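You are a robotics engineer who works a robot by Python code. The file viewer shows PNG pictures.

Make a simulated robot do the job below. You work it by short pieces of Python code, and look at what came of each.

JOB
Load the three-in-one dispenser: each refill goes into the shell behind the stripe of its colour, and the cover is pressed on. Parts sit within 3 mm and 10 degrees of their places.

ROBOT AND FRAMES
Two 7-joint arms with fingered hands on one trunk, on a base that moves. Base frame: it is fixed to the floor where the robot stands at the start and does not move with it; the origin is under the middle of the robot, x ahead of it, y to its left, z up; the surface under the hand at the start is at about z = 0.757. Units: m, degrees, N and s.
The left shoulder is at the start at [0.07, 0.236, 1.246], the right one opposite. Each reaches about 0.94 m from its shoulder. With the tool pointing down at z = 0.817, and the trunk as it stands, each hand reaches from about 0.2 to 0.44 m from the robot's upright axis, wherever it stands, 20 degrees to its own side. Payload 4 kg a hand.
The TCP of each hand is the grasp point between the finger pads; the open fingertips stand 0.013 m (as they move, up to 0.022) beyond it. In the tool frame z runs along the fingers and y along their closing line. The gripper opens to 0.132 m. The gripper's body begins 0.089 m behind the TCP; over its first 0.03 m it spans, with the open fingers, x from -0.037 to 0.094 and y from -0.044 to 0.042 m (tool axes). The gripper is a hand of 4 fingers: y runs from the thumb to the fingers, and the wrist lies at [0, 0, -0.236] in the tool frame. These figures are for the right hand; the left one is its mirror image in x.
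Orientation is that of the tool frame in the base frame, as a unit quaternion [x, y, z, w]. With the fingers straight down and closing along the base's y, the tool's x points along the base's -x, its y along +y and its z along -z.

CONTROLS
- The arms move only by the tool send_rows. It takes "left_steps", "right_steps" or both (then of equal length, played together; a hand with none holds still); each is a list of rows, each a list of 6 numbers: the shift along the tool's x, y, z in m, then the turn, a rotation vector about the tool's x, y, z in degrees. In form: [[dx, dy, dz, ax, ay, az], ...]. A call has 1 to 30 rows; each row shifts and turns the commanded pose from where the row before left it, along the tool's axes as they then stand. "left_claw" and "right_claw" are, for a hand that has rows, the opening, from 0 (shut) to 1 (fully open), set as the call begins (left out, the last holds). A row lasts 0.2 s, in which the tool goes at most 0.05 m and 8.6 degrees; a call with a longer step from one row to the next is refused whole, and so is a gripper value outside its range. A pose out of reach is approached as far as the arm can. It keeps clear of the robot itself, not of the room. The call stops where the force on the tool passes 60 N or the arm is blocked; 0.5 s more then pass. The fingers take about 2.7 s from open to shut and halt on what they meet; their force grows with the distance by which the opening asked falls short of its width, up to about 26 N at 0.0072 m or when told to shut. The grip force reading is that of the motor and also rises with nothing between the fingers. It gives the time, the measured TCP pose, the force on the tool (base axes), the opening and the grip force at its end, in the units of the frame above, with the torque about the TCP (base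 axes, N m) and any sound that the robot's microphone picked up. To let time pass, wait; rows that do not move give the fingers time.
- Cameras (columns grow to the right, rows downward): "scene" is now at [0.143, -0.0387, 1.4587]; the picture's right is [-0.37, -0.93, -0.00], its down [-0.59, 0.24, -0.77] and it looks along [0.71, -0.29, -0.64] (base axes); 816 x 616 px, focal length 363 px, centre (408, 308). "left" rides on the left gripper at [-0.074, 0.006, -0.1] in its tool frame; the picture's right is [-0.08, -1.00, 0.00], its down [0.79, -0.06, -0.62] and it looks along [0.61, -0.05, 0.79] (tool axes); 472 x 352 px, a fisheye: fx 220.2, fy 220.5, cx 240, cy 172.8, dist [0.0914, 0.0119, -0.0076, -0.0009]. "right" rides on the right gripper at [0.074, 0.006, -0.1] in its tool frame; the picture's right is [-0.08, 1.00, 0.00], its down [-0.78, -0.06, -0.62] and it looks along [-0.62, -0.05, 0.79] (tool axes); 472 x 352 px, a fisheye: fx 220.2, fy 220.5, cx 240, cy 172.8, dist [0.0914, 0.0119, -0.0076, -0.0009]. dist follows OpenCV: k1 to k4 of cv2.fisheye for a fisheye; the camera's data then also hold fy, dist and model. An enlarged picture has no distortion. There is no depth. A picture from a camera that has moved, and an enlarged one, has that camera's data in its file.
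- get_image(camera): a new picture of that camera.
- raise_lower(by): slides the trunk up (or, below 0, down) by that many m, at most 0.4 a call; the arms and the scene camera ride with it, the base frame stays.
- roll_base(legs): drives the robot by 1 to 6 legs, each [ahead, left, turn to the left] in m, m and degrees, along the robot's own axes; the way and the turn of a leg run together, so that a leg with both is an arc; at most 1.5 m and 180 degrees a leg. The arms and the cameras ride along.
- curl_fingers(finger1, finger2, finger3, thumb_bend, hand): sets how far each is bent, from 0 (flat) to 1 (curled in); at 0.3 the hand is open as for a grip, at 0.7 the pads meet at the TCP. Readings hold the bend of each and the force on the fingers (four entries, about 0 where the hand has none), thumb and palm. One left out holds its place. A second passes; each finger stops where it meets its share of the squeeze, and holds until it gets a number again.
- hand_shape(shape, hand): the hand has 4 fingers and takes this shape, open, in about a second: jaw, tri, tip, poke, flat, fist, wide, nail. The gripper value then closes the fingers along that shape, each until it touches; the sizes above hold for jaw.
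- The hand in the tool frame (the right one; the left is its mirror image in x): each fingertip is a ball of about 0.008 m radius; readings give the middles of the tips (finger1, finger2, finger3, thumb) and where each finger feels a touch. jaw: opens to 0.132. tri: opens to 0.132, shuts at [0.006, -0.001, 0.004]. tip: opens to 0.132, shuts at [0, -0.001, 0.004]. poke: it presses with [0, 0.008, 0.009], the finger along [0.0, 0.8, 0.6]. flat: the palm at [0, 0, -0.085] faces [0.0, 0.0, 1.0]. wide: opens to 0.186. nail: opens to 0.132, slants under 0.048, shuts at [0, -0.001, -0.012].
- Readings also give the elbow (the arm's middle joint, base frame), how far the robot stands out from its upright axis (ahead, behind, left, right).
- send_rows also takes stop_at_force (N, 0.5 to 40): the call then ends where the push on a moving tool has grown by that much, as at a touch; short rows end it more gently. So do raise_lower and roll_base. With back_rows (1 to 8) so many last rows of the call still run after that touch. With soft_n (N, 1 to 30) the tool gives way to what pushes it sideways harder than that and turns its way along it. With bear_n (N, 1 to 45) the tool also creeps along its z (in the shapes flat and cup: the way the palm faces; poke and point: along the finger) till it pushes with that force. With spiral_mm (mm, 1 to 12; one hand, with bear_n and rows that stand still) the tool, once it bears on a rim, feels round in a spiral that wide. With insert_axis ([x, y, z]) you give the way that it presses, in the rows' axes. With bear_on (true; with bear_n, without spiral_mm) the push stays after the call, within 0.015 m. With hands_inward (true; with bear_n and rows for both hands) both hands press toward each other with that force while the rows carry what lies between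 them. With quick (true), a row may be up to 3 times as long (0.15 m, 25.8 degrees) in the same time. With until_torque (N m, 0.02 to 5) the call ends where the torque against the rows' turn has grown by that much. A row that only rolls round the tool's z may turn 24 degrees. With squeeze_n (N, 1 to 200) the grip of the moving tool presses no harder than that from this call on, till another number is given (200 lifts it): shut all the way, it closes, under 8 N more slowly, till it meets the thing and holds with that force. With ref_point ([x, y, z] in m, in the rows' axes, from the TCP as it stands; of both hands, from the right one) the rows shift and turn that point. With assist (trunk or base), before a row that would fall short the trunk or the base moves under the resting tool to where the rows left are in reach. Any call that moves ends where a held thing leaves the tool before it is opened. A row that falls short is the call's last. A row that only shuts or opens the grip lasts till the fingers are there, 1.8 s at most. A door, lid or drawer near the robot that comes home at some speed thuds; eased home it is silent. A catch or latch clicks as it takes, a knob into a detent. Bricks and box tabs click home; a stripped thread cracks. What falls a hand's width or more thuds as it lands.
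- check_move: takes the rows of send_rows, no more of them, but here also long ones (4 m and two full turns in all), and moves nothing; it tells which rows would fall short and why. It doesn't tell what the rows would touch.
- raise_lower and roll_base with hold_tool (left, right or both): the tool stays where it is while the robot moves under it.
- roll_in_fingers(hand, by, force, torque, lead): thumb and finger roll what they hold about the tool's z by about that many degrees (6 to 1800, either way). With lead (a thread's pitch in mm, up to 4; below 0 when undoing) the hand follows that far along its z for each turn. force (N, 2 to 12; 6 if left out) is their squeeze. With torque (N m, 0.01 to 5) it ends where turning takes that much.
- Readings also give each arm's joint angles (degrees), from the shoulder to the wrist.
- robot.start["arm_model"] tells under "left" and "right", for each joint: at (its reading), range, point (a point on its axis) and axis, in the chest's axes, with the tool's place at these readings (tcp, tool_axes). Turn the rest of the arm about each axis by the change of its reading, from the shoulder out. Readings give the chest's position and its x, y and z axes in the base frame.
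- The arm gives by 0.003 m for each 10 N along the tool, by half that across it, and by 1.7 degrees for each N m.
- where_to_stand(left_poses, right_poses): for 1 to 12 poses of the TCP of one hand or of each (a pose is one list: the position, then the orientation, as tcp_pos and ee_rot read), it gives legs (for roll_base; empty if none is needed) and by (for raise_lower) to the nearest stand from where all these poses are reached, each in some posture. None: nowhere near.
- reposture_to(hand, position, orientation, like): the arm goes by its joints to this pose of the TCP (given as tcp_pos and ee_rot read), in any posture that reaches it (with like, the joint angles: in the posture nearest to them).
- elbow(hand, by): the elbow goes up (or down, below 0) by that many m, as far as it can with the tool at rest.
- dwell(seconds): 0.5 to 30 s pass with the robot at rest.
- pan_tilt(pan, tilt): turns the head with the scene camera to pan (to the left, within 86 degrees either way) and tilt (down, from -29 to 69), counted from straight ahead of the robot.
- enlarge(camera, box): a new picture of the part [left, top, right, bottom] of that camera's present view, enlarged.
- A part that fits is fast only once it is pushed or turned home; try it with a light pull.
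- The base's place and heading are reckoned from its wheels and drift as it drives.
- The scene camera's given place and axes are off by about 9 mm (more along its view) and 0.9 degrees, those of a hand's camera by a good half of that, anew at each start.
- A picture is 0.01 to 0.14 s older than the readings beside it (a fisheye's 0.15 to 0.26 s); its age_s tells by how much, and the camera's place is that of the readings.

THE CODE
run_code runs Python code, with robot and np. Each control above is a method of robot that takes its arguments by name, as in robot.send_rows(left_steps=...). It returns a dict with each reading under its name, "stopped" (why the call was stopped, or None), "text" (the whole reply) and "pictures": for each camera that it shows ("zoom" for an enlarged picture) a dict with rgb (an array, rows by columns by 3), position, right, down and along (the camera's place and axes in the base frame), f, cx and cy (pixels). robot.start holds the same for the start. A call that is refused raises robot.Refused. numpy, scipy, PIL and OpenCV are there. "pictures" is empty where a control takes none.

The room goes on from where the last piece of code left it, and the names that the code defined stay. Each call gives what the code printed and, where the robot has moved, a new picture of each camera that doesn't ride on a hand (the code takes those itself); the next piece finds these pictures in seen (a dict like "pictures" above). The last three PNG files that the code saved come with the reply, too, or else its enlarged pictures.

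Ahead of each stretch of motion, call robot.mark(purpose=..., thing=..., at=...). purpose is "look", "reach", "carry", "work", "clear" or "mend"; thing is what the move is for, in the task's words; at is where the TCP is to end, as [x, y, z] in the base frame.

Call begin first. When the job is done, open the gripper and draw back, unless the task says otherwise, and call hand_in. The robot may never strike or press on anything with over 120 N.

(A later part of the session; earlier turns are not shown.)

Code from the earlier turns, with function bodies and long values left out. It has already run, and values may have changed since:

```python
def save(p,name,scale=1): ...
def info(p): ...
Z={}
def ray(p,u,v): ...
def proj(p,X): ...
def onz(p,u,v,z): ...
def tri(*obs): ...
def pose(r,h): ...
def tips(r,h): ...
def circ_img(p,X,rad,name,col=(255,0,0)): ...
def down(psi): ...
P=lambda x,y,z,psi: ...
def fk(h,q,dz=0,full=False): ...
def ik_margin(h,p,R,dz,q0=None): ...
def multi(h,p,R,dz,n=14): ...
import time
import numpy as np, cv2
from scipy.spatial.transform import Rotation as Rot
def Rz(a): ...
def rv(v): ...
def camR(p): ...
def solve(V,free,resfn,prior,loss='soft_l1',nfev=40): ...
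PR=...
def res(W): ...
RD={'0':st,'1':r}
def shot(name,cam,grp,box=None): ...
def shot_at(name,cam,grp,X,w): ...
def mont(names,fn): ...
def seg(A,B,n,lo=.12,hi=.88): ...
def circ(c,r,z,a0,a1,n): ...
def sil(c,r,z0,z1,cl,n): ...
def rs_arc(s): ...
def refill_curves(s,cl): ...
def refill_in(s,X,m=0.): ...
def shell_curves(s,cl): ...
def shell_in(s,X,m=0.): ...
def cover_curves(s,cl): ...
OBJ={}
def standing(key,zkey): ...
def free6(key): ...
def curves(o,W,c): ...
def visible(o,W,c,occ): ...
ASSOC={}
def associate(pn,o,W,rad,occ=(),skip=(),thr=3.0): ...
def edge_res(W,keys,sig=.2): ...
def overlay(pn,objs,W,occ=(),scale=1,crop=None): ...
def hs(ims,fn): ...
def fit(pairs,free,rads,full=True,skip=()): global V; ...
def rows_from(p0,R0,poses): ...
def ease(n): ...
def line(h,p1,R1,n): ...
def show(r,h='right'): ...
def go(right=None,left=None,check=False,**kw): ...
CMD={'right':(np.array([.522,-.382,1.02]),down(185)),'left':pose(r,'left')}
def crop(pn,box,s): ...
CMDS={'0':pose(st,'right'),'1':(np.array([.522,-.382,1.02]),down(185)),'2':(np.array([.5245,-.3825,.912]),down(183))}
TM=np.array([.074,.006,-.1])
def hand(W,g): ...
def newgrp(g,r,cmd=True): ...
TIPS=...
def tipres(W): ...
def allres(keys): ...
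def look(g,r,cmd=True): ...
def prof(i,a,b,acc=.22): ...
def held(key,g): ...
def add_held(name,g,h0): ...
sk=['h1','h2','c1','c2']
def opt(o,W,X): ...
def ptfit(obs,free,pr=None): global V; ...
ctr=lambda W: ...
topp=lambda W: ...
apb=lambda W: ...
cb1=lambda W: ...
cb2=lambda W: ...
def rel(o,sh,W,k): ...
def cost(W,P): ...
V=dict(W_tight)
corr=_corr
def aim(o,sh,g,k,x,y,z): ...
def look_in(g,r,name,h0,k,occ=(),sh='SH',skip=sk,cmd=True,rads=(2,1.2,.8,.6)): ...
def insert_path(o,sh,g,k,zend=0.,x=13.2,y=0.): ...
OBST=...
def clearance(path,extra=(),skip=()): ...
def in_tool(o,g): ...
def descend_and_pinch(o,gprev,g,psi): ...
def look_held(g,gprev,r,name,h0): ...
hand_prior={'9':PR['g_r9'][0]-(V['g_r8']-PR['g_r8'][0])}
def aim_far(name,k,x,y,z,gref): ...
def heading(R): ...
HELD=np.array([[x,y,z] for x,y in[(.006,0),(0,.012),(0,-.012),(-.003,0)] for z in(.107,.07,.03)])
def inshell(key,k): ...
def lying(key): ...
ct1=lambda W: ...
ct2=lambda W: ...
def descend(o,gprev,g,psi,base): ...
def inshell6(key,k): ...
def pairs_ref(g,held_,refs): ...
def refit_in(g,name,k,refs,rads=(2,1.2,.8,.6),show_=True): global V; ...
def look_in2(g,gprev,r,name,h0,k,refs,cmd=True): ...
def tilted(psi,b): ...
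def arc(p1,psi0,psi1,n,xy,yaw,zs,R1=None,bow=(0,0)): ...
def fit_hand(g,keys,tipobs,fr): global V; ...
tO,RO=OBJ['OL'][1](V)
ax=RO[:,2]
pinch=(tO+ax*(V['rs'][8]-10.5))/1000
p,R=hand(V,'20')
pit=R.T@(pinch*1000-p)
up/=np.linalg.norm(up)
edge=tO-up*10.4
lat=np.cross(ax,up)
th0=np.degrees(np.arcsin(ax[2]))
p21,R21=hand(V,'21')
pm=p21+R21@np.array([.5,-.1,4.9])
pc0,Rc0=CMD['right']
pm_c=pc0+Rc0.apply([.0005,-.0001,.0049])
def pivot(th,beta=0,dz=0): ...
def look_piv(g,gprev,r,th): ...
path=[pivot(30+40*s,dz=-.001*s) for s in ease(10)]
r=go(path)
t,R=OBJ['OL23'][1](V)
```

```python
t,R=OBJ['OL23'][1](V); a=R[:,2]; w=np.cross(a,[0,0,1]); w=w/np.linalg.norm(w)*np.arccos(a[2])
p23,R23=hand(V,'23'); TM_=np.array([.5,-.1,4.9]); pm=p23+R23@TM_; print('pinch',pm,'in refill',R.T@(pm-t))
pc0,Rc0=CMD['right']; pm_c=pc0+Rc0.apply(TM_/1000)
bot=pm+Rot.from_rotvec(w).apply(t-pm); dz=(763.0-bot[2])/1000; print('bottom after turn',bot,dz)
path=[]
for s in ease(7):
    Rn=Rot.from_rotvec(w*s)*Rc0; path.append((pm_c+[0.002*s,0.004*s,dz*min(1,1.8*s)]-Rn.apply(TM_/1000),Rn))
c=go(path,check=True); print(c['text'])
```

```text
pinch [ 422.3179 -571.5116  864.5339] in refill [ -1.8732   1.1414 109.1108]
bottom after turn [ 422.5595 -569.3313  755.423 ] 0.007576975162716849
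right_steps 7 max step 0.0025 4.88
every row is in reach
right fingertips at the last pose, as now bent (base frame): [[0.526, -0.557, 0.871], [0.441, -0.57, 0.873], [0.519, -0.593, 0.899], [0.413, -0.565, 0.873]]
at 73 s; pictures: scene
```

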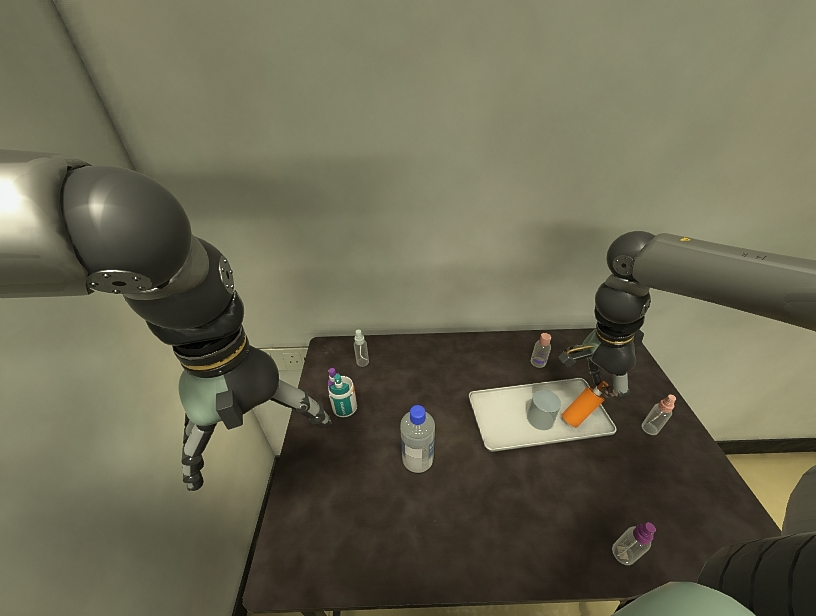

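```python
r=go(path); show(r)
look('24',r,not r['stopped']); hand_prior['24']=PR['g_r24'][0].copy(); V['g_s24']=V['g_s20'].copy(); V['g_r24']=PR['g_r24'][0]+V['g_r20']-hand_prior['20']
V['O24']=np.array([424.5,-565.3,763,0,0,111.]); OBJ['O24']=('refill',free6('O24'))
shot_at('r24_t','right','24',opt('O24',V,[0,0,80]),190); shot_at('s24_t','scene','24',opt('O24',V,[0,0,65]),110)
hs([overlay('r24_t',['O24'],V,scale=1.3),overlay('s24_t',['O24'],V)],'a.png')
fit([('r24_t','O24',()),('s24_t','O24',())],['O24'],[4,3,2,1,.7],False,skip=sk)
hs([overlay('r24_t',['O24'],V,scale=1.3),overlay('s24_t',['O24'],V)],'b.png')
```

```text
right_steps 7 max step 0.0025 4.88
t 75.0 stopped None
  right tcp_pos [0.4275, -0.5655, 0.8764]
  right ee_rot [0.718, 0.612, -0.241, 0.228]
  right force [-0.1, -0.1, -0.5]
  right wrist_torque [0.03, 0.04, 0.01]
  right gripper_width 0.0102
  right finger_force 2.0
  right finger forces [0.1, 1.8, 0.0, 0.0, 1.8, 0.1]
  right fingertips [[0.023, 0.0946, -0.0059], [0.0001, 0.0137, 0.0057], [-0.0229, 0.0951, -0.0067], [0.0002, -0.0151, 0.0041]]
  right joint angles [113.0, 55.7, -144.1, 104.8, -84.4, -20.2, 148.0]
  right elbow [0.2727, -0.5142, 1.2954]
  chest [0.0039, -0.003, 1.2348] []
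grp 24 pic-cmd [ 0.5 -1.5  3.1] read-cmd [-0.6 -0.9  1. ]
O24 [ 423.63 -564.98  762.13    1.66   -0.08  112.4 ] [0.07 0.09 0.06 0.08 0.07 0.28]
[(('r24_t', 'O24'), 75, 1.07), (('s24_t', 'O24'), 56, 0.64)]
at 75 s; pictures: scene, a.png, b.png
```

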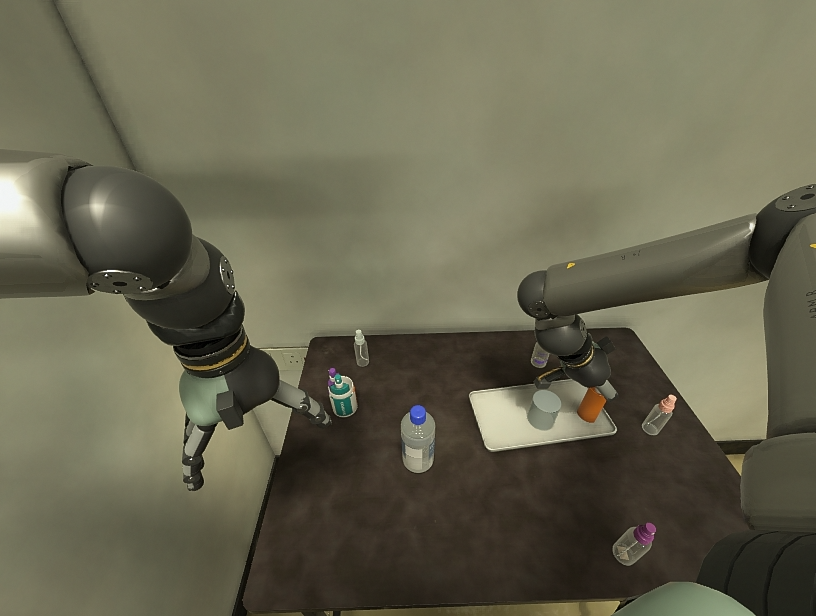

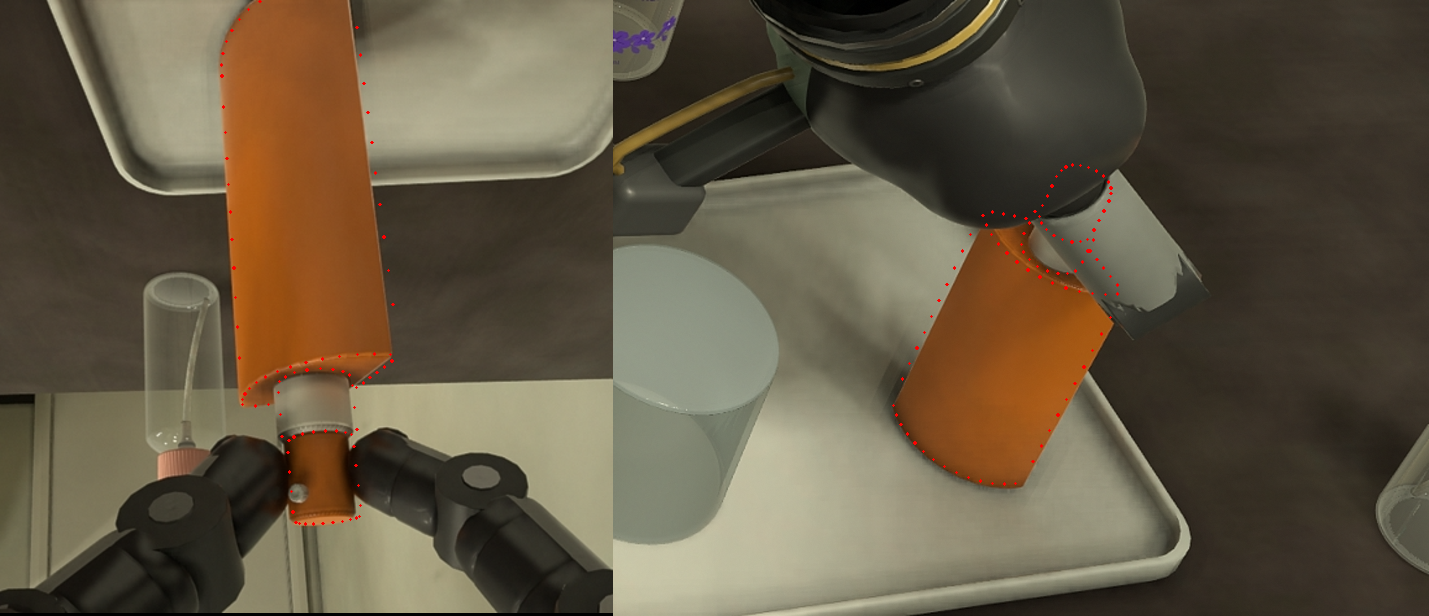

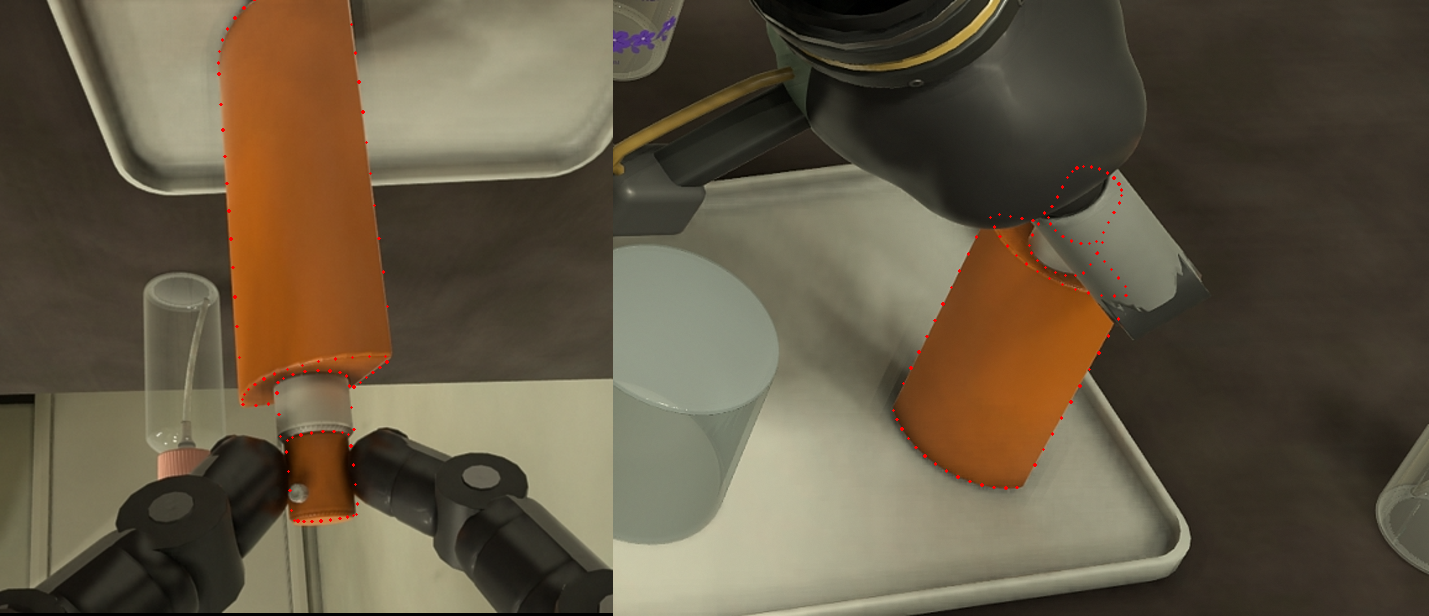

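```python
pc,Rc=CMD['right']
r=go([(pc+[0,.0008,-.0015],Rc),(pc+[0,.002,-.0025],Rc)]); print(r['stopped'],r['right_force'],r['right_tcp_pos'])
r=go([CMD['right']],right_claw=0.25); show(r)
look('25',r); hand_prior['25']=PR['g_r25'][0].copy(); V['g_s25']=V['g_s20'].copy(); V['g_r25']=PR['g_r25'][0]+V['g_r20']-hand_prior['20']
V['O2']=np.array([423.6,-565,112.4]); OBJ['O2']=('refill',standing('O2','ztray'))
shot_at('r25_t','right','25',opt('O2',V,[0,0,80]),190); shot_at('s25_t','scene','25',opt('O2',V,[0,0,65]),110); shot_at('s25_c','scene','25',[.46,-.47,.79],90)
fit([('s25_c','CV',())],['g_s25'],[1.5,.8],False)
fit([('s25_t','O2',())],['O2'],[3,2,1,.7],False,skip=['h1','h2','c1','c2','ht','hb','t1','t2'])
PR['g_r25']=(V['g_r25'].copy(),np.array([2,2,2,.2,.2,.2])); fit([('r25_t','O2',())],['g_r25'],[3,2,1,.7],False)
hs([overlay('r25_t',['O2'],V,scale=1.3),overlay('s25_t',['O2'],V)],'b.png')
p,R=hand(V,'25'); print('ball mid rel. pump top',p+R@TM_-opt('O2',V,[0,0,V['rs'][8]])*1000,'true-cmd',p-CMDS['25'][0]*1000)
```

```text
right_steps 2 max step 0.0017 0.0
None [-0.3, -0.6, 1.3] [0.4277, -0.5626, 0.8754]
right_steps 1 max step 0.0 0.0
t 77.3 stopped None
  right tcp_pos [0.4285, -0.563, 0.8745]
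  right ee_rot [0.717, 0.614, -0.24, 0.228]
  right force [0.6, -0.4, 0.8]
  right wrist_torque [0.02, 0.02, -0.02]
  right gripper_width 0.0312
  right finger_force 0.0
  right finger forces [0.0, 0.0, 0.0, 0.0, 0.0, 0.1]
  right fingertips [[0.0233, 0.1017, -0.012], [-0.0001, 0.0246, 0.0063], [-0.0239, 0.0997, -0.0102], [-0.0005, -0.0255, 0.0038]]
  right joint angles [112.6, 55.2, -143.8, 104.8, -84.3, -20.0, 148.4]
  right elbow [0.2775, -0.5094, 1.2941]
  chest [0.0038, -0.0031, 1.2348] ['left_mean force: [-0.08, 0.17, 0.22]', 'right_mean force: [-0.16, -0.06, 0.27]']
grp 25 pic-cmd [ 0.5 -1.   3.1] read-cmd [ 0.4 -0.4  1.6]
g_s25 [-0.41  1.1   1.16  0.2   0.05  0.08] [0.68 0.68 0.56 0.05 0.06 0.08]
[(('s25_c', 'CV'), 56, 0.4)]
O2 [ 422.83 -566.01  109.68] [0.06 0.07 0.56]
[(('s25_t', 'O2'), 49, 0.54)]
g_r25 [-3.39  0.02 -0.96 -0.05  0.34 -0.06] [0.37 0.34 0.25 0.13 0.07 0.17]
[(('r25_t', 'O2'), 89, 0.8)]
ball mid rel. pump top [  1.7149  -0.298  -10.6365] true-cmd [-3.142  -1.0178  2.3373]
at 77 s; pictures: scene, b.png
```

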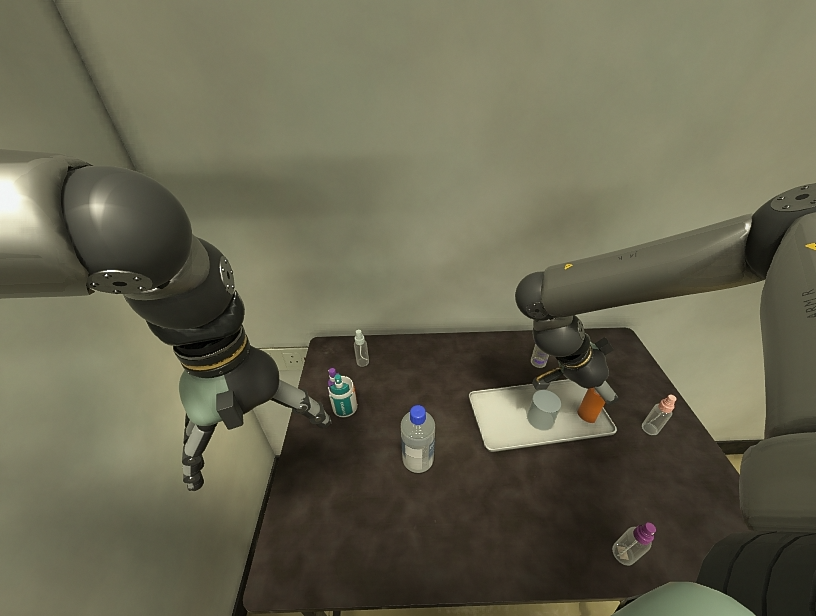

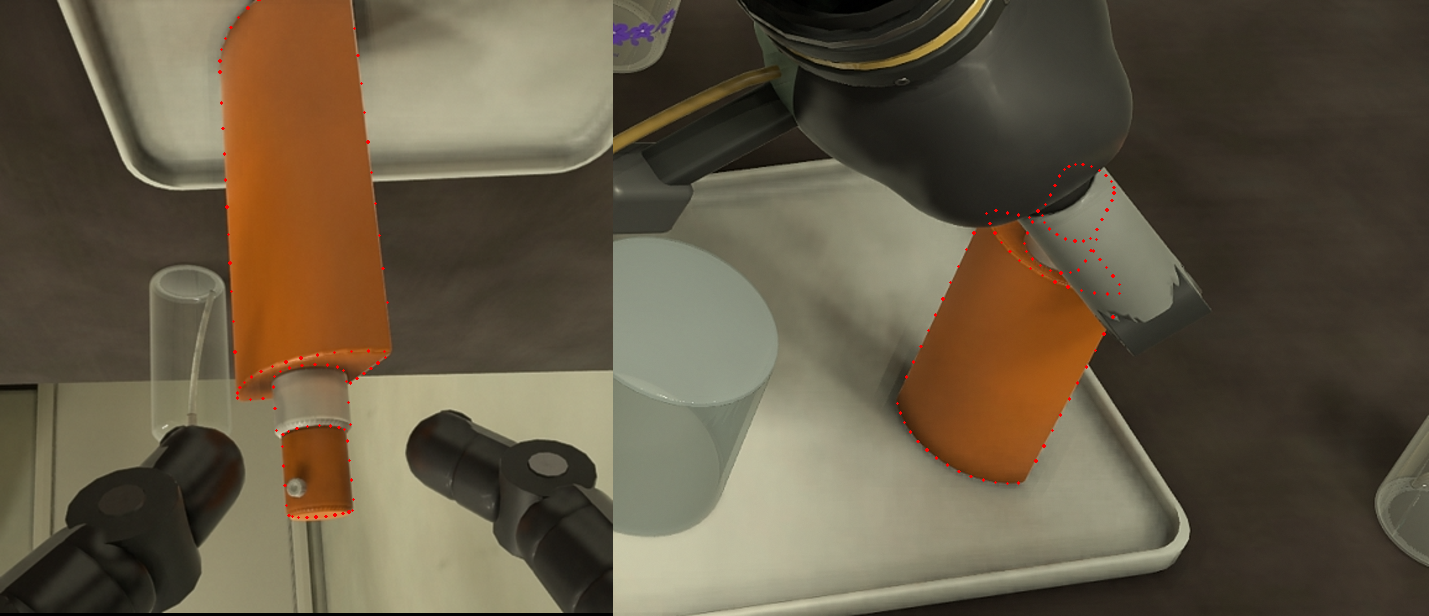

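```python
pc0,Rc0=CMD['right']; pm_c=pc0+Rc0.apply(TM_/1000); R1=down(110.5); w=(R1*Rc0.inv()).as_rotvec()
path=[]
for s in ease(10):
    Rn=Rot.from_rotvec(w*s)*Rc0; path.append((pm_c+np.array([-.0013,.0002,-.0002])*s-Rn.apply(TM_/1000),Rn))
c=go(path,check=True); print(c['text'])
if 'every row is in reach' in c['text']:
    robot.mark(purpose="reach",thing="orange refill",at=[float(x) for x in path[-1][0]])
    r=go(path); show(r)
    look('26',r); hand_prior['26']=PR['g_r26'][0].copy(); V['g_s26']=V['g_s25'].copy(); V['g_r26']=PR['g_r26'][0]+V['g_r25']-hand_prior['25']
    PR['g_r26']=(V['g_r26'].copy(),np.array([2,2,2,.2,.2,.2])); PR['O2']=(V['O2'].copy(),np.array([1,1,3.]))
    X=opt('O2',V,[0,0,88]); shot_at('r26_t','right','26',X,150); shot_at('s26_t','scene','26',X,110); shot_at('s26_u','scene','26',opt('O2',V,[0,0,108]),60)
    fit([('r26_t','O2',()),('s26_t','O2',())],['g_r26','O2'],[3,2,1,.6],False)
    print('in tool',in_tool('O2','26'))
    hs([overlay('r26_t',['O2'],V,scale=1.3),overlay('s26_t',['O2'],V)],'a.png')
    p,R=hand(V,'26'); X=p/1000+(np.array(r['right_fingertips'])*[0,1,1]+[[0,0,0],[-.0001,-.0009,.0004],[0,0,0],[.0012,0,.0002]])@R.T
    circ_img(dict(corr(Z['s26_u'],V),rgb=overlay('s26_u',['O2'],V)),X[[1,3]],.008,'b.png')
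```

```text
right_steps 10 max step 0.0004 6.12
every row is in reach
right fingertips at the last pose, as now bent (base frame): [[0.514, -0.509, 0.887], [0.45, -0.557, 0.869], [0.529, -0.552, 0.885], [0.403, -0.575, 0.871]]
right_steps 10 max step 0.0004 6.12
t 79.7 stopped None
  right tcp_pos [0.4276, -0.5649, 0.8761]
  right ee_rot [0.57, 0.822, 0.002, 0.002]
  right force [0.2, -1.0, -0.2]
  right wrist_torque [0.0, 0.02, 0.01]
  right gripper_width 0.0313
  right finger_force 0.0
  right finger forces [0.0, 0.0, 0.0, 0.1, 0.1, 0.0]
  right fingertips [[0.0233, 0.1017, -0.012], [-0.0001, 0.0246, 0.0063], [-0.0224, 0.1019, -0.012], [-0.0005, -0.0255, 0.0038]]
  right joint angles [122.5, 81.0, -134.7, 93.5, -76.9, 4.0, 80.5]
  right elbow [0.1485, -0.5767, 1.2509]
  chest [0.0045, -0.0023, 1.2303] []
grp 26 pic-cmd [ 0.2 -1.   3.9] read-cmd [0.9 0.6 2.6]
g_r26 [-2.37  0.86 -4.6  -0.74 -0.03 -0.2 ] [0.28 0.28 0.16 0.08 0.05 0.18]
O2 [ 422.84 -566.12  110.83] [0.04 0.05 0.26]
[(('r26_t', 'O2'), 97, 0.4), (('s26_t', 'O2'), 97, 0.47)]
in tool (array([ 1.2766, -1.0499, -8.0942]), np.float64(-179.4203689358703))
b.png 242.8 224.6 52.2
b.png 569.5 405.6 54.4
at 80 s; pictures: scene, a.png, b.png
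```

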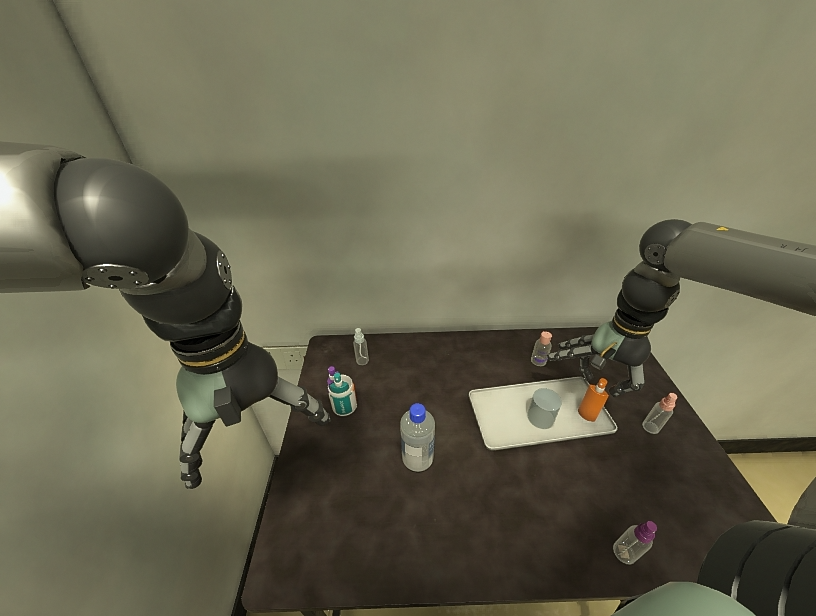

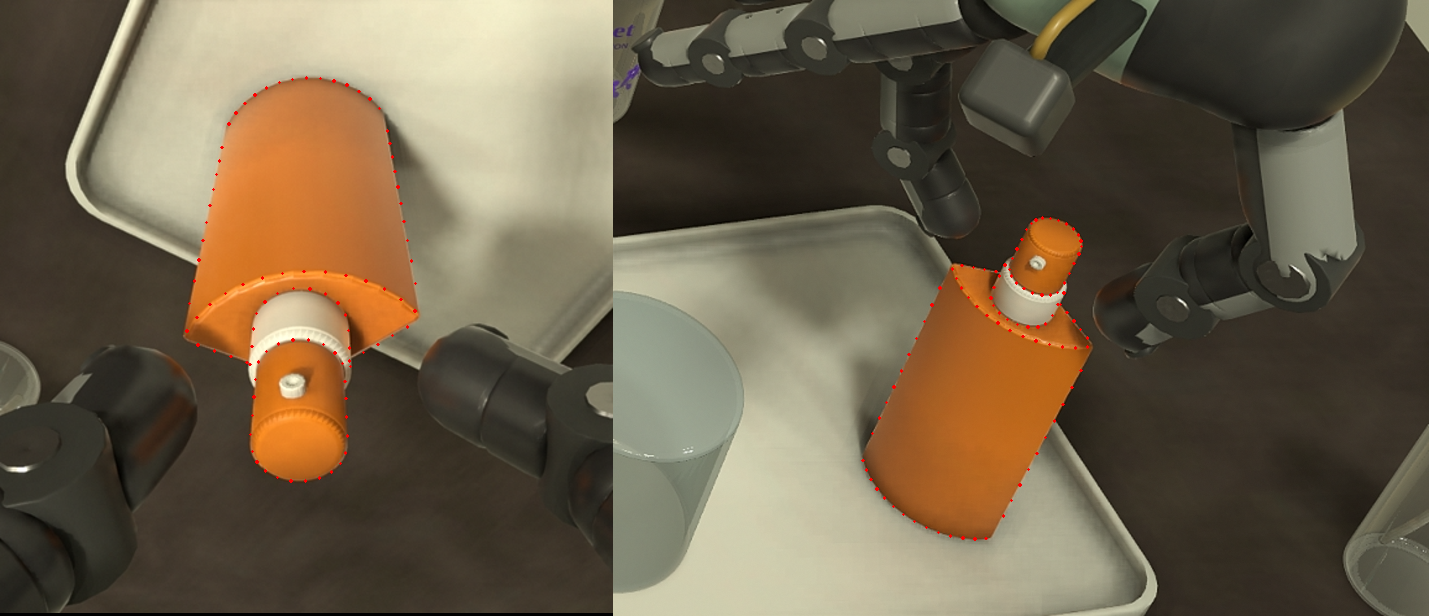

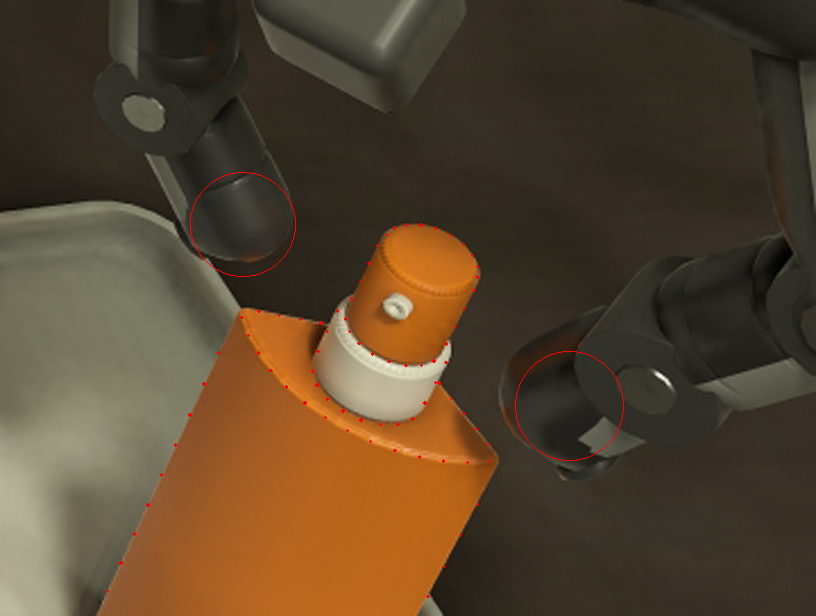

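```python
hs([crop('s26_u',(160,130,320,290),4),crop('s26_u',(485,315,645,475),4)],'a.png')
for g in ['3','9','13','20','25','26']:
    print(g,'cmd',np.round(CMDS[g][0]*1000,1),'read',np.round(np.array(RD[g]['right_tcp_pos'])*1000,1),'pic',np.round(hand({},g)[0],1),'fit',np.round(hand(V,g)[0],1))
```

```text
3 cmd [ 522.5 -379.4  876.2] read [ 521.2 -379.3  875.8] pic [ 522.1 -380.   875.8] fit [ 521.4 -379.   877.1]
9 cmd [ 431.  -566.   875.9] read [ 432.6 -565.7  876.6] pic [ 432.4 -566.2  877. ] fit [ 427.9 -565.2  878.2]
13 cmd [ 496.7 -557.5  873. ] read [ 497.7 -556.6  874.5] pic [ 498.5 -556.8  875.6] fit [ 495.3 -557.7  877.2]
20 cmd [ 413.4 -648.6  786. ] read [ 414.4 -649.3  788.5] pic [ 414.4 -650.5  789. ] fit [ 410.  -649.3  788.1]
25 cmd [ 428.1 -562.6  872.9] read [ 428.5 -563.   874.5] pic [ 428.6 -563.7  875.9] fit [ 424.9 -563.7  875.2]
26 cmd [ 426.7 -565.5  873.5] read [ 427.6 -564.9  876.1] pic [ 426.9 -566.6  877.3] fit [ 424.3 -567.   873.7]
at 80 s; pictures: a.png
```

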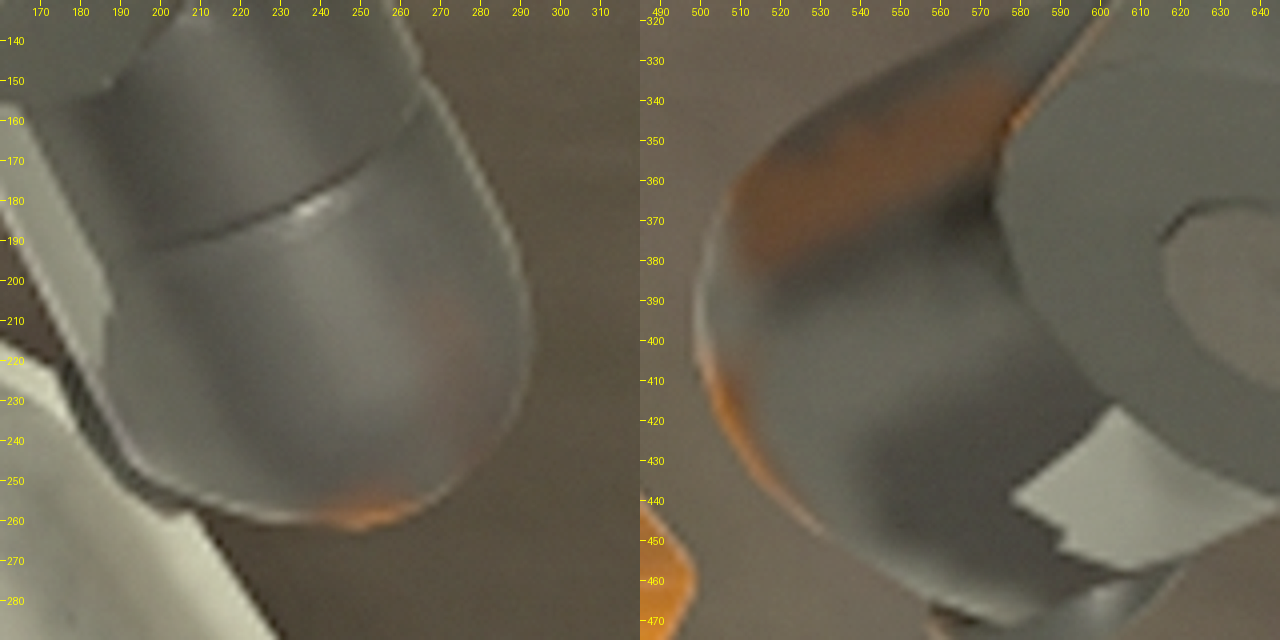

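```python
class Track(dict):
    def __init__(s,d): super().__init__(d); s.used=set()
    def __getitem__(s,k): s.used.add(k); return super().__getitem__(k)
    def get(s,k,d=None): s.used.add(k); return super().get(k,d)
def bigsolve(V,free,blocks,prior,it=7):
    V={k:np.array(v,float) for k,v in V.items()}; off={};n=0
    for k in free: off[k]=n; n+=len(V[k])
    deps=[]
    for b in blocks: T_=Track(V); b(T_); deps.append([k for k in T_.used if k in off])
    for _ in range(it):
        H=np.zeros((n,n)); g=np.zeros(n); cost=0
        for b,ks in zip(blocks,deps):
            r0=b(V); cols=[];idx=[]
            for k in ks:
                for i in range(len(V[k])):
                    V[k][i]+=1e-3; cols.append((b(V)-r0)/1e-3); V[k][i]-=1e-3; idx.append(off[k]+i)
            J=np.array(cols).T; w=1/np.sqrt(1+r0**2); cost+=(2*(np.sqrt(1+r0**2)-1)).sum()
            H[np.ix_(idx,idx)]+=J.T@(J*w[:,None]); g[idx]+=J.T@(w*r0)
        for k in free:
            i=np.arange(off[k],off[k]+len(V[k]))
            if k in prior: s=np.ones(len(i))*prior[k][1]; H[i,i]+=1/s**2; g[i]+=(V[k]-prior[k][0])/s**2
            else: H[i,i]+=1e-3
        d=-np.linalg.solve(H,g)
        for k in free: V[k]+=d[off[k]:off[k]+len(V[k])]
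    print('cost',round(cost)); return V
def base_prior(g,cmd=False):
    pp,Rp=hand({},g); pr,Rr=pose(RD[g],'right'); Rm=Rot.concatenate([Rot.from_matrix(Rp),Rr]).mean(); w=(Rm*Rot.from_matrix(Rp).inv()).as_rotvec(degrees=True)
    return np.r_[(pp+pr*1000)/2+(Rm.as_matrix()-Rp)@TM*1000-pp,w]
def tipblock(a,g,i,u,w,s):
    tl=np.array(RD[g]['right_fingertips'][i])*[0 if i in(1,3) else 1,1,1]
    def f(W):
        p,R=hand(W,g); return (proj(corr(Z[a],W),p/1000+R@(tl+(W['tip%d'%i]/1000 if i in(1,3) else 0)))[0]-[u,w])/s
    return f
V['tip1']=np.zeros(3);V['tip3']=np.zeros(3)
TIPS2=[(a,g,i,u,w,s) for a,u,w,g,i,s in TIPS if g=='2']+[('r3_t','3',3,127.5,308,1.5),('r3_t','3',1,331.5,294,1.5),('s3_t','3',3,480,231.5,1.5),('s3_t','3',1,354,285,2.5),
 ('s8_t','8',3,408,166,1.5),('s8_t','8',1,508,288,1.5),('r12_t','12',3,125,368.5,1.5),('r12_t','12',1,333.5,352,1.5),('s12_t','12',3,380.5,171,1.5),('s12_t','12',1,513,254.5,1.5),
 ('s13_t','13',3,354.5,217,1.5),('s13_t','13',1,484,299.5,1.5),('s19_u','19',1,298,184,2),('s19_u','19',3,447,363,4),('s20_u','20',1,343,222,2),('s26_u','26',1,237,210,2),('s26_u','26',3,565,397,3)]
associate('s26_u','O2',V,.8); associate('s9_t','O',V,1.)
GR=['1','2','3','5','6','8','9','11','12','13','15','16','17','19','20','25','26']
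bad={('r11_t','SH'),('r11_s','SH'),('s11_s','SH'),('r9_t','O')}
KEYS=[k for k in ASSOC if len(ASSOC[k][0])>5 and k not in bad and Z[k[0]]['grp'][1:] in GR+['0'] and k[1] not in('SH5','O11') and Z[k[0]]['grp']!='r0']
PB={k:PR[k] for k in ['cam_scene','cam_right','rs','ss','ztab','ztray','CV','TI']}; PB['tip1']=PB['tip3']=(0,.7)
for g in GR: PB['g_r'+g]=(base_prior(g),np.array([1.3,1.3,.9,.12,.12,.15])); PB['g_s'+g]=(0,np.array([.8,.8,.8,.06,.06,.06])); V.setdefault('g_s'+g,np.zeros(6))
PB['g_s0']=PB['g_s1']
fr=list(PB)+['cs','T','O','Pu','SH','T5','T6','P15','P16','P17','OL','O2']
blocks=[(lambda W,k=k:edge_res(W,[k],.45)) for k in KEYS]+[tipblock(*t_) for t_ in TIPS2]
t0=time.time(); VB=bigsolve(V,fr,blocks,PB); print(time.time()-t0,len(KEYS))
for k in fr:
    if not k.startswith('g_s'): print(k,np.round(VB[k]-(PB[k][0] if k.startswith('g_') else 0),2))
print(np.round(np.concatenate([tipblock(*t_)(VB) for t_ in TIPS2]),1))
Vold=V; V=VB
for o,g in [('T','3'),('O','9'),('Pu','13'),('O2','26')]: print(o,g,in_tool(o,g))
V=Vold
```

```text
cost 1162
26.559876680374146 93
cam_scene [  0.67 -11.94 -19.14   0.33  -0.48   0.98]
cam_right [ 1.61 -7.48  2.41  0.17 -0.43  0.36]
rs [ 11.9    0.07  19.94  10.93  90.84   7.81 103.36   6.81 119.75]
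ss [25.98 78.12 28.63 67.94 72.79]
ztab [757.81]
ztray [762.36]
CV [ 462.53 -471.83    0.  ]
TI [13.55  0.23  3.5  -0.25  0.21  0.88]
tip1 [-0.26 -0.01  0.22]
tip3 [0.3  0.27 0.45]
g_r1 [ 1.37 -1.1  -0.48  0.05  0.14  0.2 ]
g_r2 [-0.58 -0.5  -0.72  0.09  0.04 -0.06]
g_r3 [ 0.17  0.24  2.15  0.1   0.05 -0.05]
g_r5 [ 0.21 -0.57  0.71  0.22 -0.07 -0.06]
g_r6 [ 0.75 -0.24  0.87  0.05 -0.03 -0.08]
g_r8 [ 0.81 -0.7  -0.22 -0.04  0.01  0.04]
g_r9 [0. 0. 0. 0. 0. 0.]
g_r11 [-0.26  0.25 -0.17 -0.    0.03  0.02]
g_r12 [-0.18  0.56 -0.03 -0.1   0.14  0.05]
g_r13 [ 0.77 -0.12  1.97 -0.13  0.01  0.1 ]
g_r15 [-1.43  0.4  -1.52  0.12 -0.09 -0.25]
g_r16 [-0.41  1.08 -0.47 -0.03  0.    0.03]
g_r17 [-0.15  0.91 -0.12 -0.01 -0.07 -0.13]
g_r19 [-0.91 -0.34  0.23 -0.04  0.03  0.05]
g_r20 [-0.51  0.73 -0.54  0.01 -0.    0.05]
g_r25 [-0.04 -0.11  0.16  0.04  0.03  0.03]
g_r26 [ 0.44 -0.47 -2.47 -0.27  0.02 -0.04]
cs [28.89 64.77]
T [ 520.8  -379.17    4.1 ]
O [ 429.77 -566.97   83.28]
Pu [ 496.71 -558.15  110.08]
SH [665.86 -79.39 163.19]
T5 [ 0.72  0.2  -5.96 -1.46  0.05  2.58]
T6 [ 0.57  0.32 -6.16 -1.63  0.1   3.  ]
P15 [ 0.65  0.31 -9.77 -2.49  0.25  3.04]
P16 [-0.33  0.44 -8.11 -2.49  0.4   1.67]
P17 [ 0.36  0.63 -8.72 -2.62  0.1   1.81]
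OL [ 412.81 -659.2   786.11  261.57    7.15   28.69]
O2 [ 426.74 -566.36  111.3 ]
[-0.2  1.3 -3.6  0.2  1.8 -0.2  0.4  0.8 -0.5  0.6 -0.2  0.7  0.7 -0.   4.2 -0.2 -1.2 -0.8  0.7 -2.1  0.3  3.2  2.3  0.8 -0.5  0.1  1.   0.4  0.6
  0.1  3.2  0.6  1.5 -1.3  2.6  0.   2.2  0.2  2.5  2.3  0.6  0.8  1.   4.8  2.   3. ]
T 3 (array([ 0.9578,  0.1868, -4.2255]), np.float64(1.7343890575285077))
O 9 (array([ 1.3664,  2.5902, -5.3035]), np.float64(0.8751053467446532))
Pu 13 (array([ 0.3409,  2.2606, -5.2772]), np.float64(0.578216089979745))
O2 26 (array([ 0.557 , -0.6607, -7.5505]), np.float64(-179.14442177617332))
at 80 s; pictures: none, as the robot has not moved
```

```python
V=VB; PR.update({k:PB[k] for k in PB})
pc,Rc=CMD['right']; q=(pc+Rc.apply([-.0017,-.0007,.0018]),down(111))
r=go([q]*7,right_claw=0.0,squeeze_n=6.5); show(r)
look('27',r); V['g_s27']=V['g_s26'].copy(); V['g_r27']=base_prior('27')
add_held('O27','27',[.3,.1,-6.8,0,0,180.]); X=opt('O27',V,[0,0,88]); shot_at('r27_t','right','27',X,150); shot_at('s27_t','scene','27',X,110)
fit([('r27_t','O27',())],['O27'],[3,2,1,.6],False,skip=sk)
hs([overlay('r27_t',['O27'],V,scale=1.3),overlay('s27_t',['O27'],V)],'a.png')
```

```text
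right_steps 7 max step 0.0026 0.5
t 81.6 stopped None
  right tcp_pos [0.4273, -0.5684, 0.8733]
  right ee_rot [0.567, 0.823, 0.0, 0.001]
  right force [-0.6, 0.9, -0.3]
  right wrist_torque [0.01, -0.01, 0.01]
  right gripper_width 0.009
  right finger_force 6.9
  right finger forces [0.1, 6.1, 0.0, 0.0, 5.8, 0.0]
  right fingertips [[0.0235, 0.0882, -0.002], [0.0, 0.011, 0.0047], [-0.0235, 0.0895, -0.0019], [-0.0002, -0.0138, 0.0024]]
  right joint angles [122.1, 80.9, -134.8, 92.9, -76.4, 4.1, 79.7]
  right elbow [0.1462, -0.5728, 1.2523]
  chest [0.0044, -0.0022, 1.2303] ['left_mean force: [-0.08, 0.15, -0.09]', 'right_mean force: [-0.01, 0.05, 0.2]']
grp 27 pic-cmd [-0.4 -0.6  1.4] read-cmd [ 0.7 -1.   1.6]
O27 [  2.09   0.37  -9.86  -1.41  -0.34 180.37] [0.19 0.06 0.24 0.06 0.09 0.35]
[(('r27_t', 'O27'), 79, 0.27)]
at 82 s; pictures: scene, a.png
```

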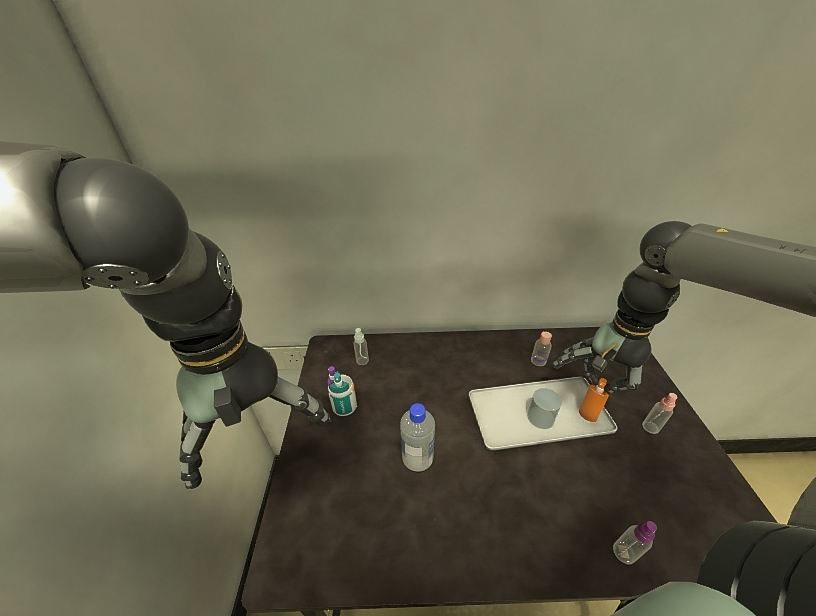

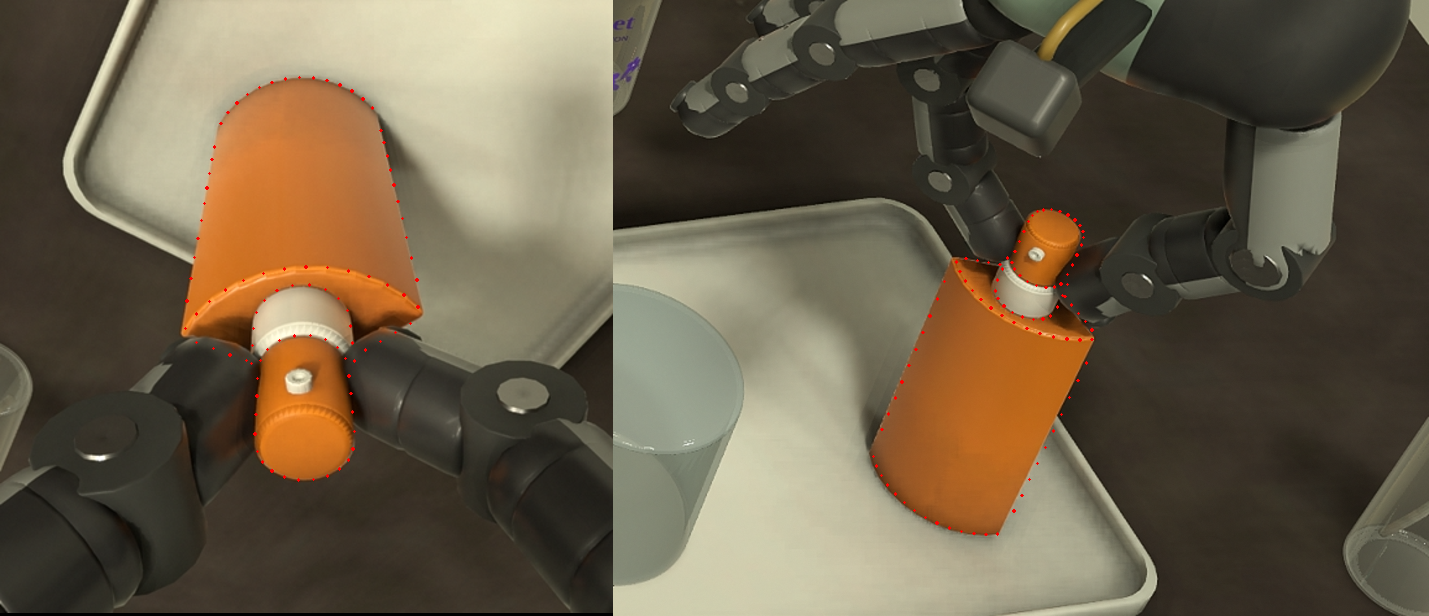

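```python
V['O27'][:3]=[.3,.37,-7.4]; OBST.pop('O',None); OBST['cover']=(.4625,-.472,.029,.828); OBST['shell']=(.666,-.079,.029,.882)
p1,R1=aim_far('O27',120,13.3,0,135,'17'); print(p1,heading(R1))
z0=CMD['right'][0][2]
path=arc(p1,111,heading(R1),30,(8,30),(4,30),[(0,12,.96-z0),(10,24,p1[2]-.96)],R1=R1,bow=(.006,-.002))
print(clearance(path,[HELD])); c=go(path,check=True); print(c['text'])
if 'every row is in reach' in c['text']:
    robot.mark(purpose="carry",thing="orange refill",at=[float(p1[0]),float(p1[1]),.874])
    r=go(path); show(r)
    if not r['stopped']:
        look('28',r); V['g_s28']=V['g_s17'].copy(); V['g_r28']=base_prior('28'); add_held('O28','28',V['O27'])
        V['PI']=np.array([13.6,0,3.3,0,0,0.]); OBJ['PI']=('refill',inshell6('PI',240)); PR['PI']=(V['PI'].copy(),np.array([1,1,.5,.4,.4,1.5]))
        s=np.r_[V['SH'][:2],V['ztab'][0]+78]/1000; mid=opt('O28',V,[0,0,60]); g='28'
        shot_at('r28_t','right',g,(mid+s)/2+[0,0,.03],150); shot_at('r28_s','right',g,s+[0,0,.01],85)
        shot_at('s28_t','scene',g,(mid+s)/2+[0,0,.005],130); shot_at('s28_s','scene',g,s+[0,0,.01],80)
        hs([overlay(n,['O28','SH','TI','PI'],V,scale=1.3) for n in ['r28_t','r28_s']],'b.png'); hs([overlay(n,['O28','SH','TI','PI'],V) for n in ['s28_t','s28_s']],'c.png')
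```

```text
[ 0.6679 -0.0928  1.0033] 282.8232862528789
{'water': (0.066, 20), 'spray': (0.101, 27), 'violet': (0.054, 1), 'pink': (0.068, 1), 'cover': (0.019, 13), 'shell': (0.004, 30)}
right_steps 30 max step 0.035 8.06
right hand would fall short: row 9, 28, 29 (row 9: joint 3, 5 at its end (1 is at the shoulder); short by 0.009 m and 7.0 degrees; another posture of the arm reaches the last pose; with assist the robot looks for a place from which the rows are in reach)
right fingertips at the last pose, as now bent (base frame): [[0.587, -0.135, 1.008], [0.656, -0.096, 1.0], [0.575, -0.091, 1.008], [0.681, -0.09, 1.001]]
at 82 s; pictures: scene
```

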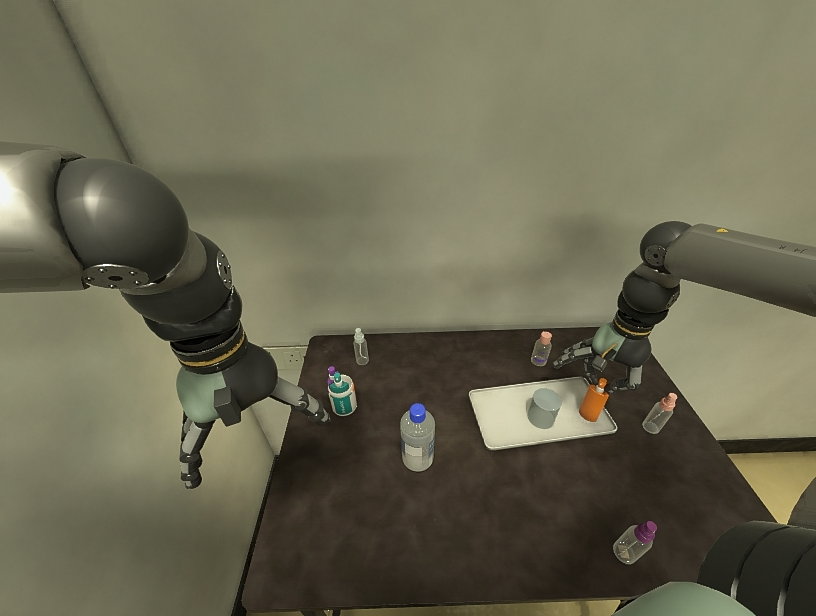

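```python
def bez(ctrl,psi0,psi1,n,R1=None,yaw=(2,None),acc=.3):
    from scipy.special import comb
    p0,R0=CMD['right']; C=np.vstack([p0]+[np.array(c,float) for c in ctrl]); m=len(C)-1
    u=np.linspace(0,1,400); B=sum(comb(m,i)*(u**i*(1-u)**(m-i))[:,None]*C[i] for i in range(m+1)); L=np.r_[0,np.cumsum(np.linalg.norm(np.diff(B,axis=0),axis=1))]
    E0=(down(psi0).inv()*R0).as_rotvec(); E1=np.zeros(3) if R1 is None else (down(psi1).inv()*R1).as_rotvec(); out=[]
    for i in range(1,n+1):
        s=float(prof(i,0,n,acc))*L[-1]; q=np.array([np.interp(s,L,B[:,j]) for j in range(3)]); w=float(prof(i,yaw[0],yaw[1] or n,.18))
        out.append((q,down(psi0+(psi1-psi0)*w)*Rot.from_rotvec(E0+(E1-E0)*w)))
    return out
p0=CMD['right'][0]
path=bez([p0+[0,0,.07],[.50,-.575,.92],[.56,-.50,.99],[.60,-.28,1.005],p1+[-.03,-.07,0],p1],111,heading(R1),30,R1,yaw=(4,30),acc=.4)
print(np.round([q for q,_ in path],3)); print(clearance(path,[HELD])); c=go(path,check=True); print(c['text'])
```

```text
[[ 0.427 -0.567  0.873]
 [ 0.427 -0.567  0.877]
 [ 0.428 -0.567  0.884]
 [ 0.43  -0.567  0.893]
 [ 0.437 -0.567  0.904]
 [ 0.447 -0.564  0.914]
 [ 0.46  -0.558  0.924]
 [ 0.476 -0.547  0.933]
 [ 0.491 -0.532  0.942]
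 [ 0.507 -0.513  0.95 ]
 [ 0.522 -0.49   0.958]
 [ 0.537 -0.463  0.966]
 [ 0.551 -0.434  0.973]
 [ 0.563 -0.404  0.979]
 [ 0.574 -0.373  0.984]
 [ 0.585 -0.343  0.989]
 [ 0.595 -0.311  0.993]
 [ 0.605 -0.28   0.996]
 [ 0.615 -0.25   0.999]
 [ 0.623 -0.223  1.   ]
 [ 0.631 -0.198  1.002]
 [ 0.638 -0.175  1.002]
 [ 0.644 -0.156  1.003]
 [ 0.65  -0.139  1.003]
 [ 0.655 -0.125  1.003]
 [ 0.66  -0.113  1.003]
 [ 0.663 -0.104  1.003]
 [ 0.666 -0.098  1.003]
 [ 0.667 -0.094  1.003]
 [ 0.668 -0.093  1.003]]
{'water': (0.07, 19), 'spray': (0.1, 26), 'violet': (0.054, 1), 'pink': (0.068, 1), 'cover': (0.019, 10), 'shell': (0.004, 30)}
right_steps 30 max step 0.033 8.06
every row is in reach
right fingertips at the last pose, as now bent (base frame): [[0.587, -0.135, 1.009], [0.656, -0.096, 1.0], [0.575, -0.09, 1.008], [0.681, -0.09, 1.001]]
at 82 s; pictures: scene
```

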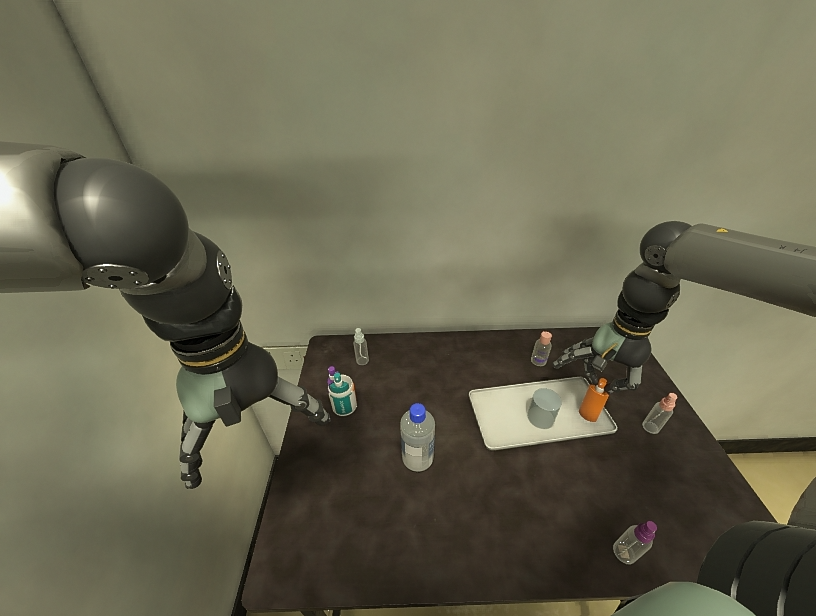

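```python
robot.mark(purpose="carry",thing="orange refill",at=[float(p1[0]),float(p1[1]),.874])
r=go(path); show(r)
if not r['stopped']:
    look('28',r); V['g_s28']=V['g_s17'].copy(); V['g_r28']=base_prior('28'); add_held('O28','28',V['O27'])
    V['PI']=np.array([13.6,0,3.3,0,0,0.]); OBJ['PI']=('refill',inshell6('PI',240)); PR['PI']=(V['PI'].copy(),np.array([1,1,.5,.4,.4,1.5]))
    s=np.r_[V['SH'][:2],V['ztab'][0]+78]/1000; mid=opt('O28',V,[0,0,60]); g='28'
    shot_at('r28_t','right',g,(mid+s)/2+[0,0,.03],150); shot_at('r28_s','right',g,s+[0,0,.01],85)
    shot_at('s28_t','scene',g,(mid+s)/2+[0,0,.005],130); shot_at('s28_s','scene',g,s+[0,0,.01],80)
    hs([overlay(n,['O28','SH','TI','PI'],V,scale=1.3) for n in ['r28_t','r28_s']],'b.png'); hs([overlay(n,['O28','SH','TI','PI'],V) for n in ['s28_t','s28_s']],'c.png')
```

```text
right_steps 30 max step 0.033 8.06
t 88.8 stopped None
  right tcp_pos [0.6682, -0.093, 1.0036]
  right ee_rot [0.782, -0.624, -0.005, 0.012]
  right force [0.1, 0.2, -0.7]
  right wrist_torque [0.01, -0.02, 0.03]
  right gripper_width 0.0086
  right finger_force 6.6
  right finger forces [0.1, 5.9, 0.1, 0.0, 5.8, 0.0]
  right fingertips [[0.0235, 0.0781, 0.0042], [0.0, 0.011, 0.0047], [-0.0225, 0.0777, 0.0046], [-0.0002, -0.0138, 0.0024]]
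  right joint angles [115.2, -0.6, -134.9, 55.3, -67.5, 46.1, -48.3]
  right elbow [0.3944, -0.2066, 1.3531]
  chest [0.0056, 0.0005, 1.2281] []
grp 28 pic-cmd [-0.3 -0.   1.1] read-cmd [ 0.3 -0.2  0.3]
at 89 s; pictures: scene, b.png, c.png
```

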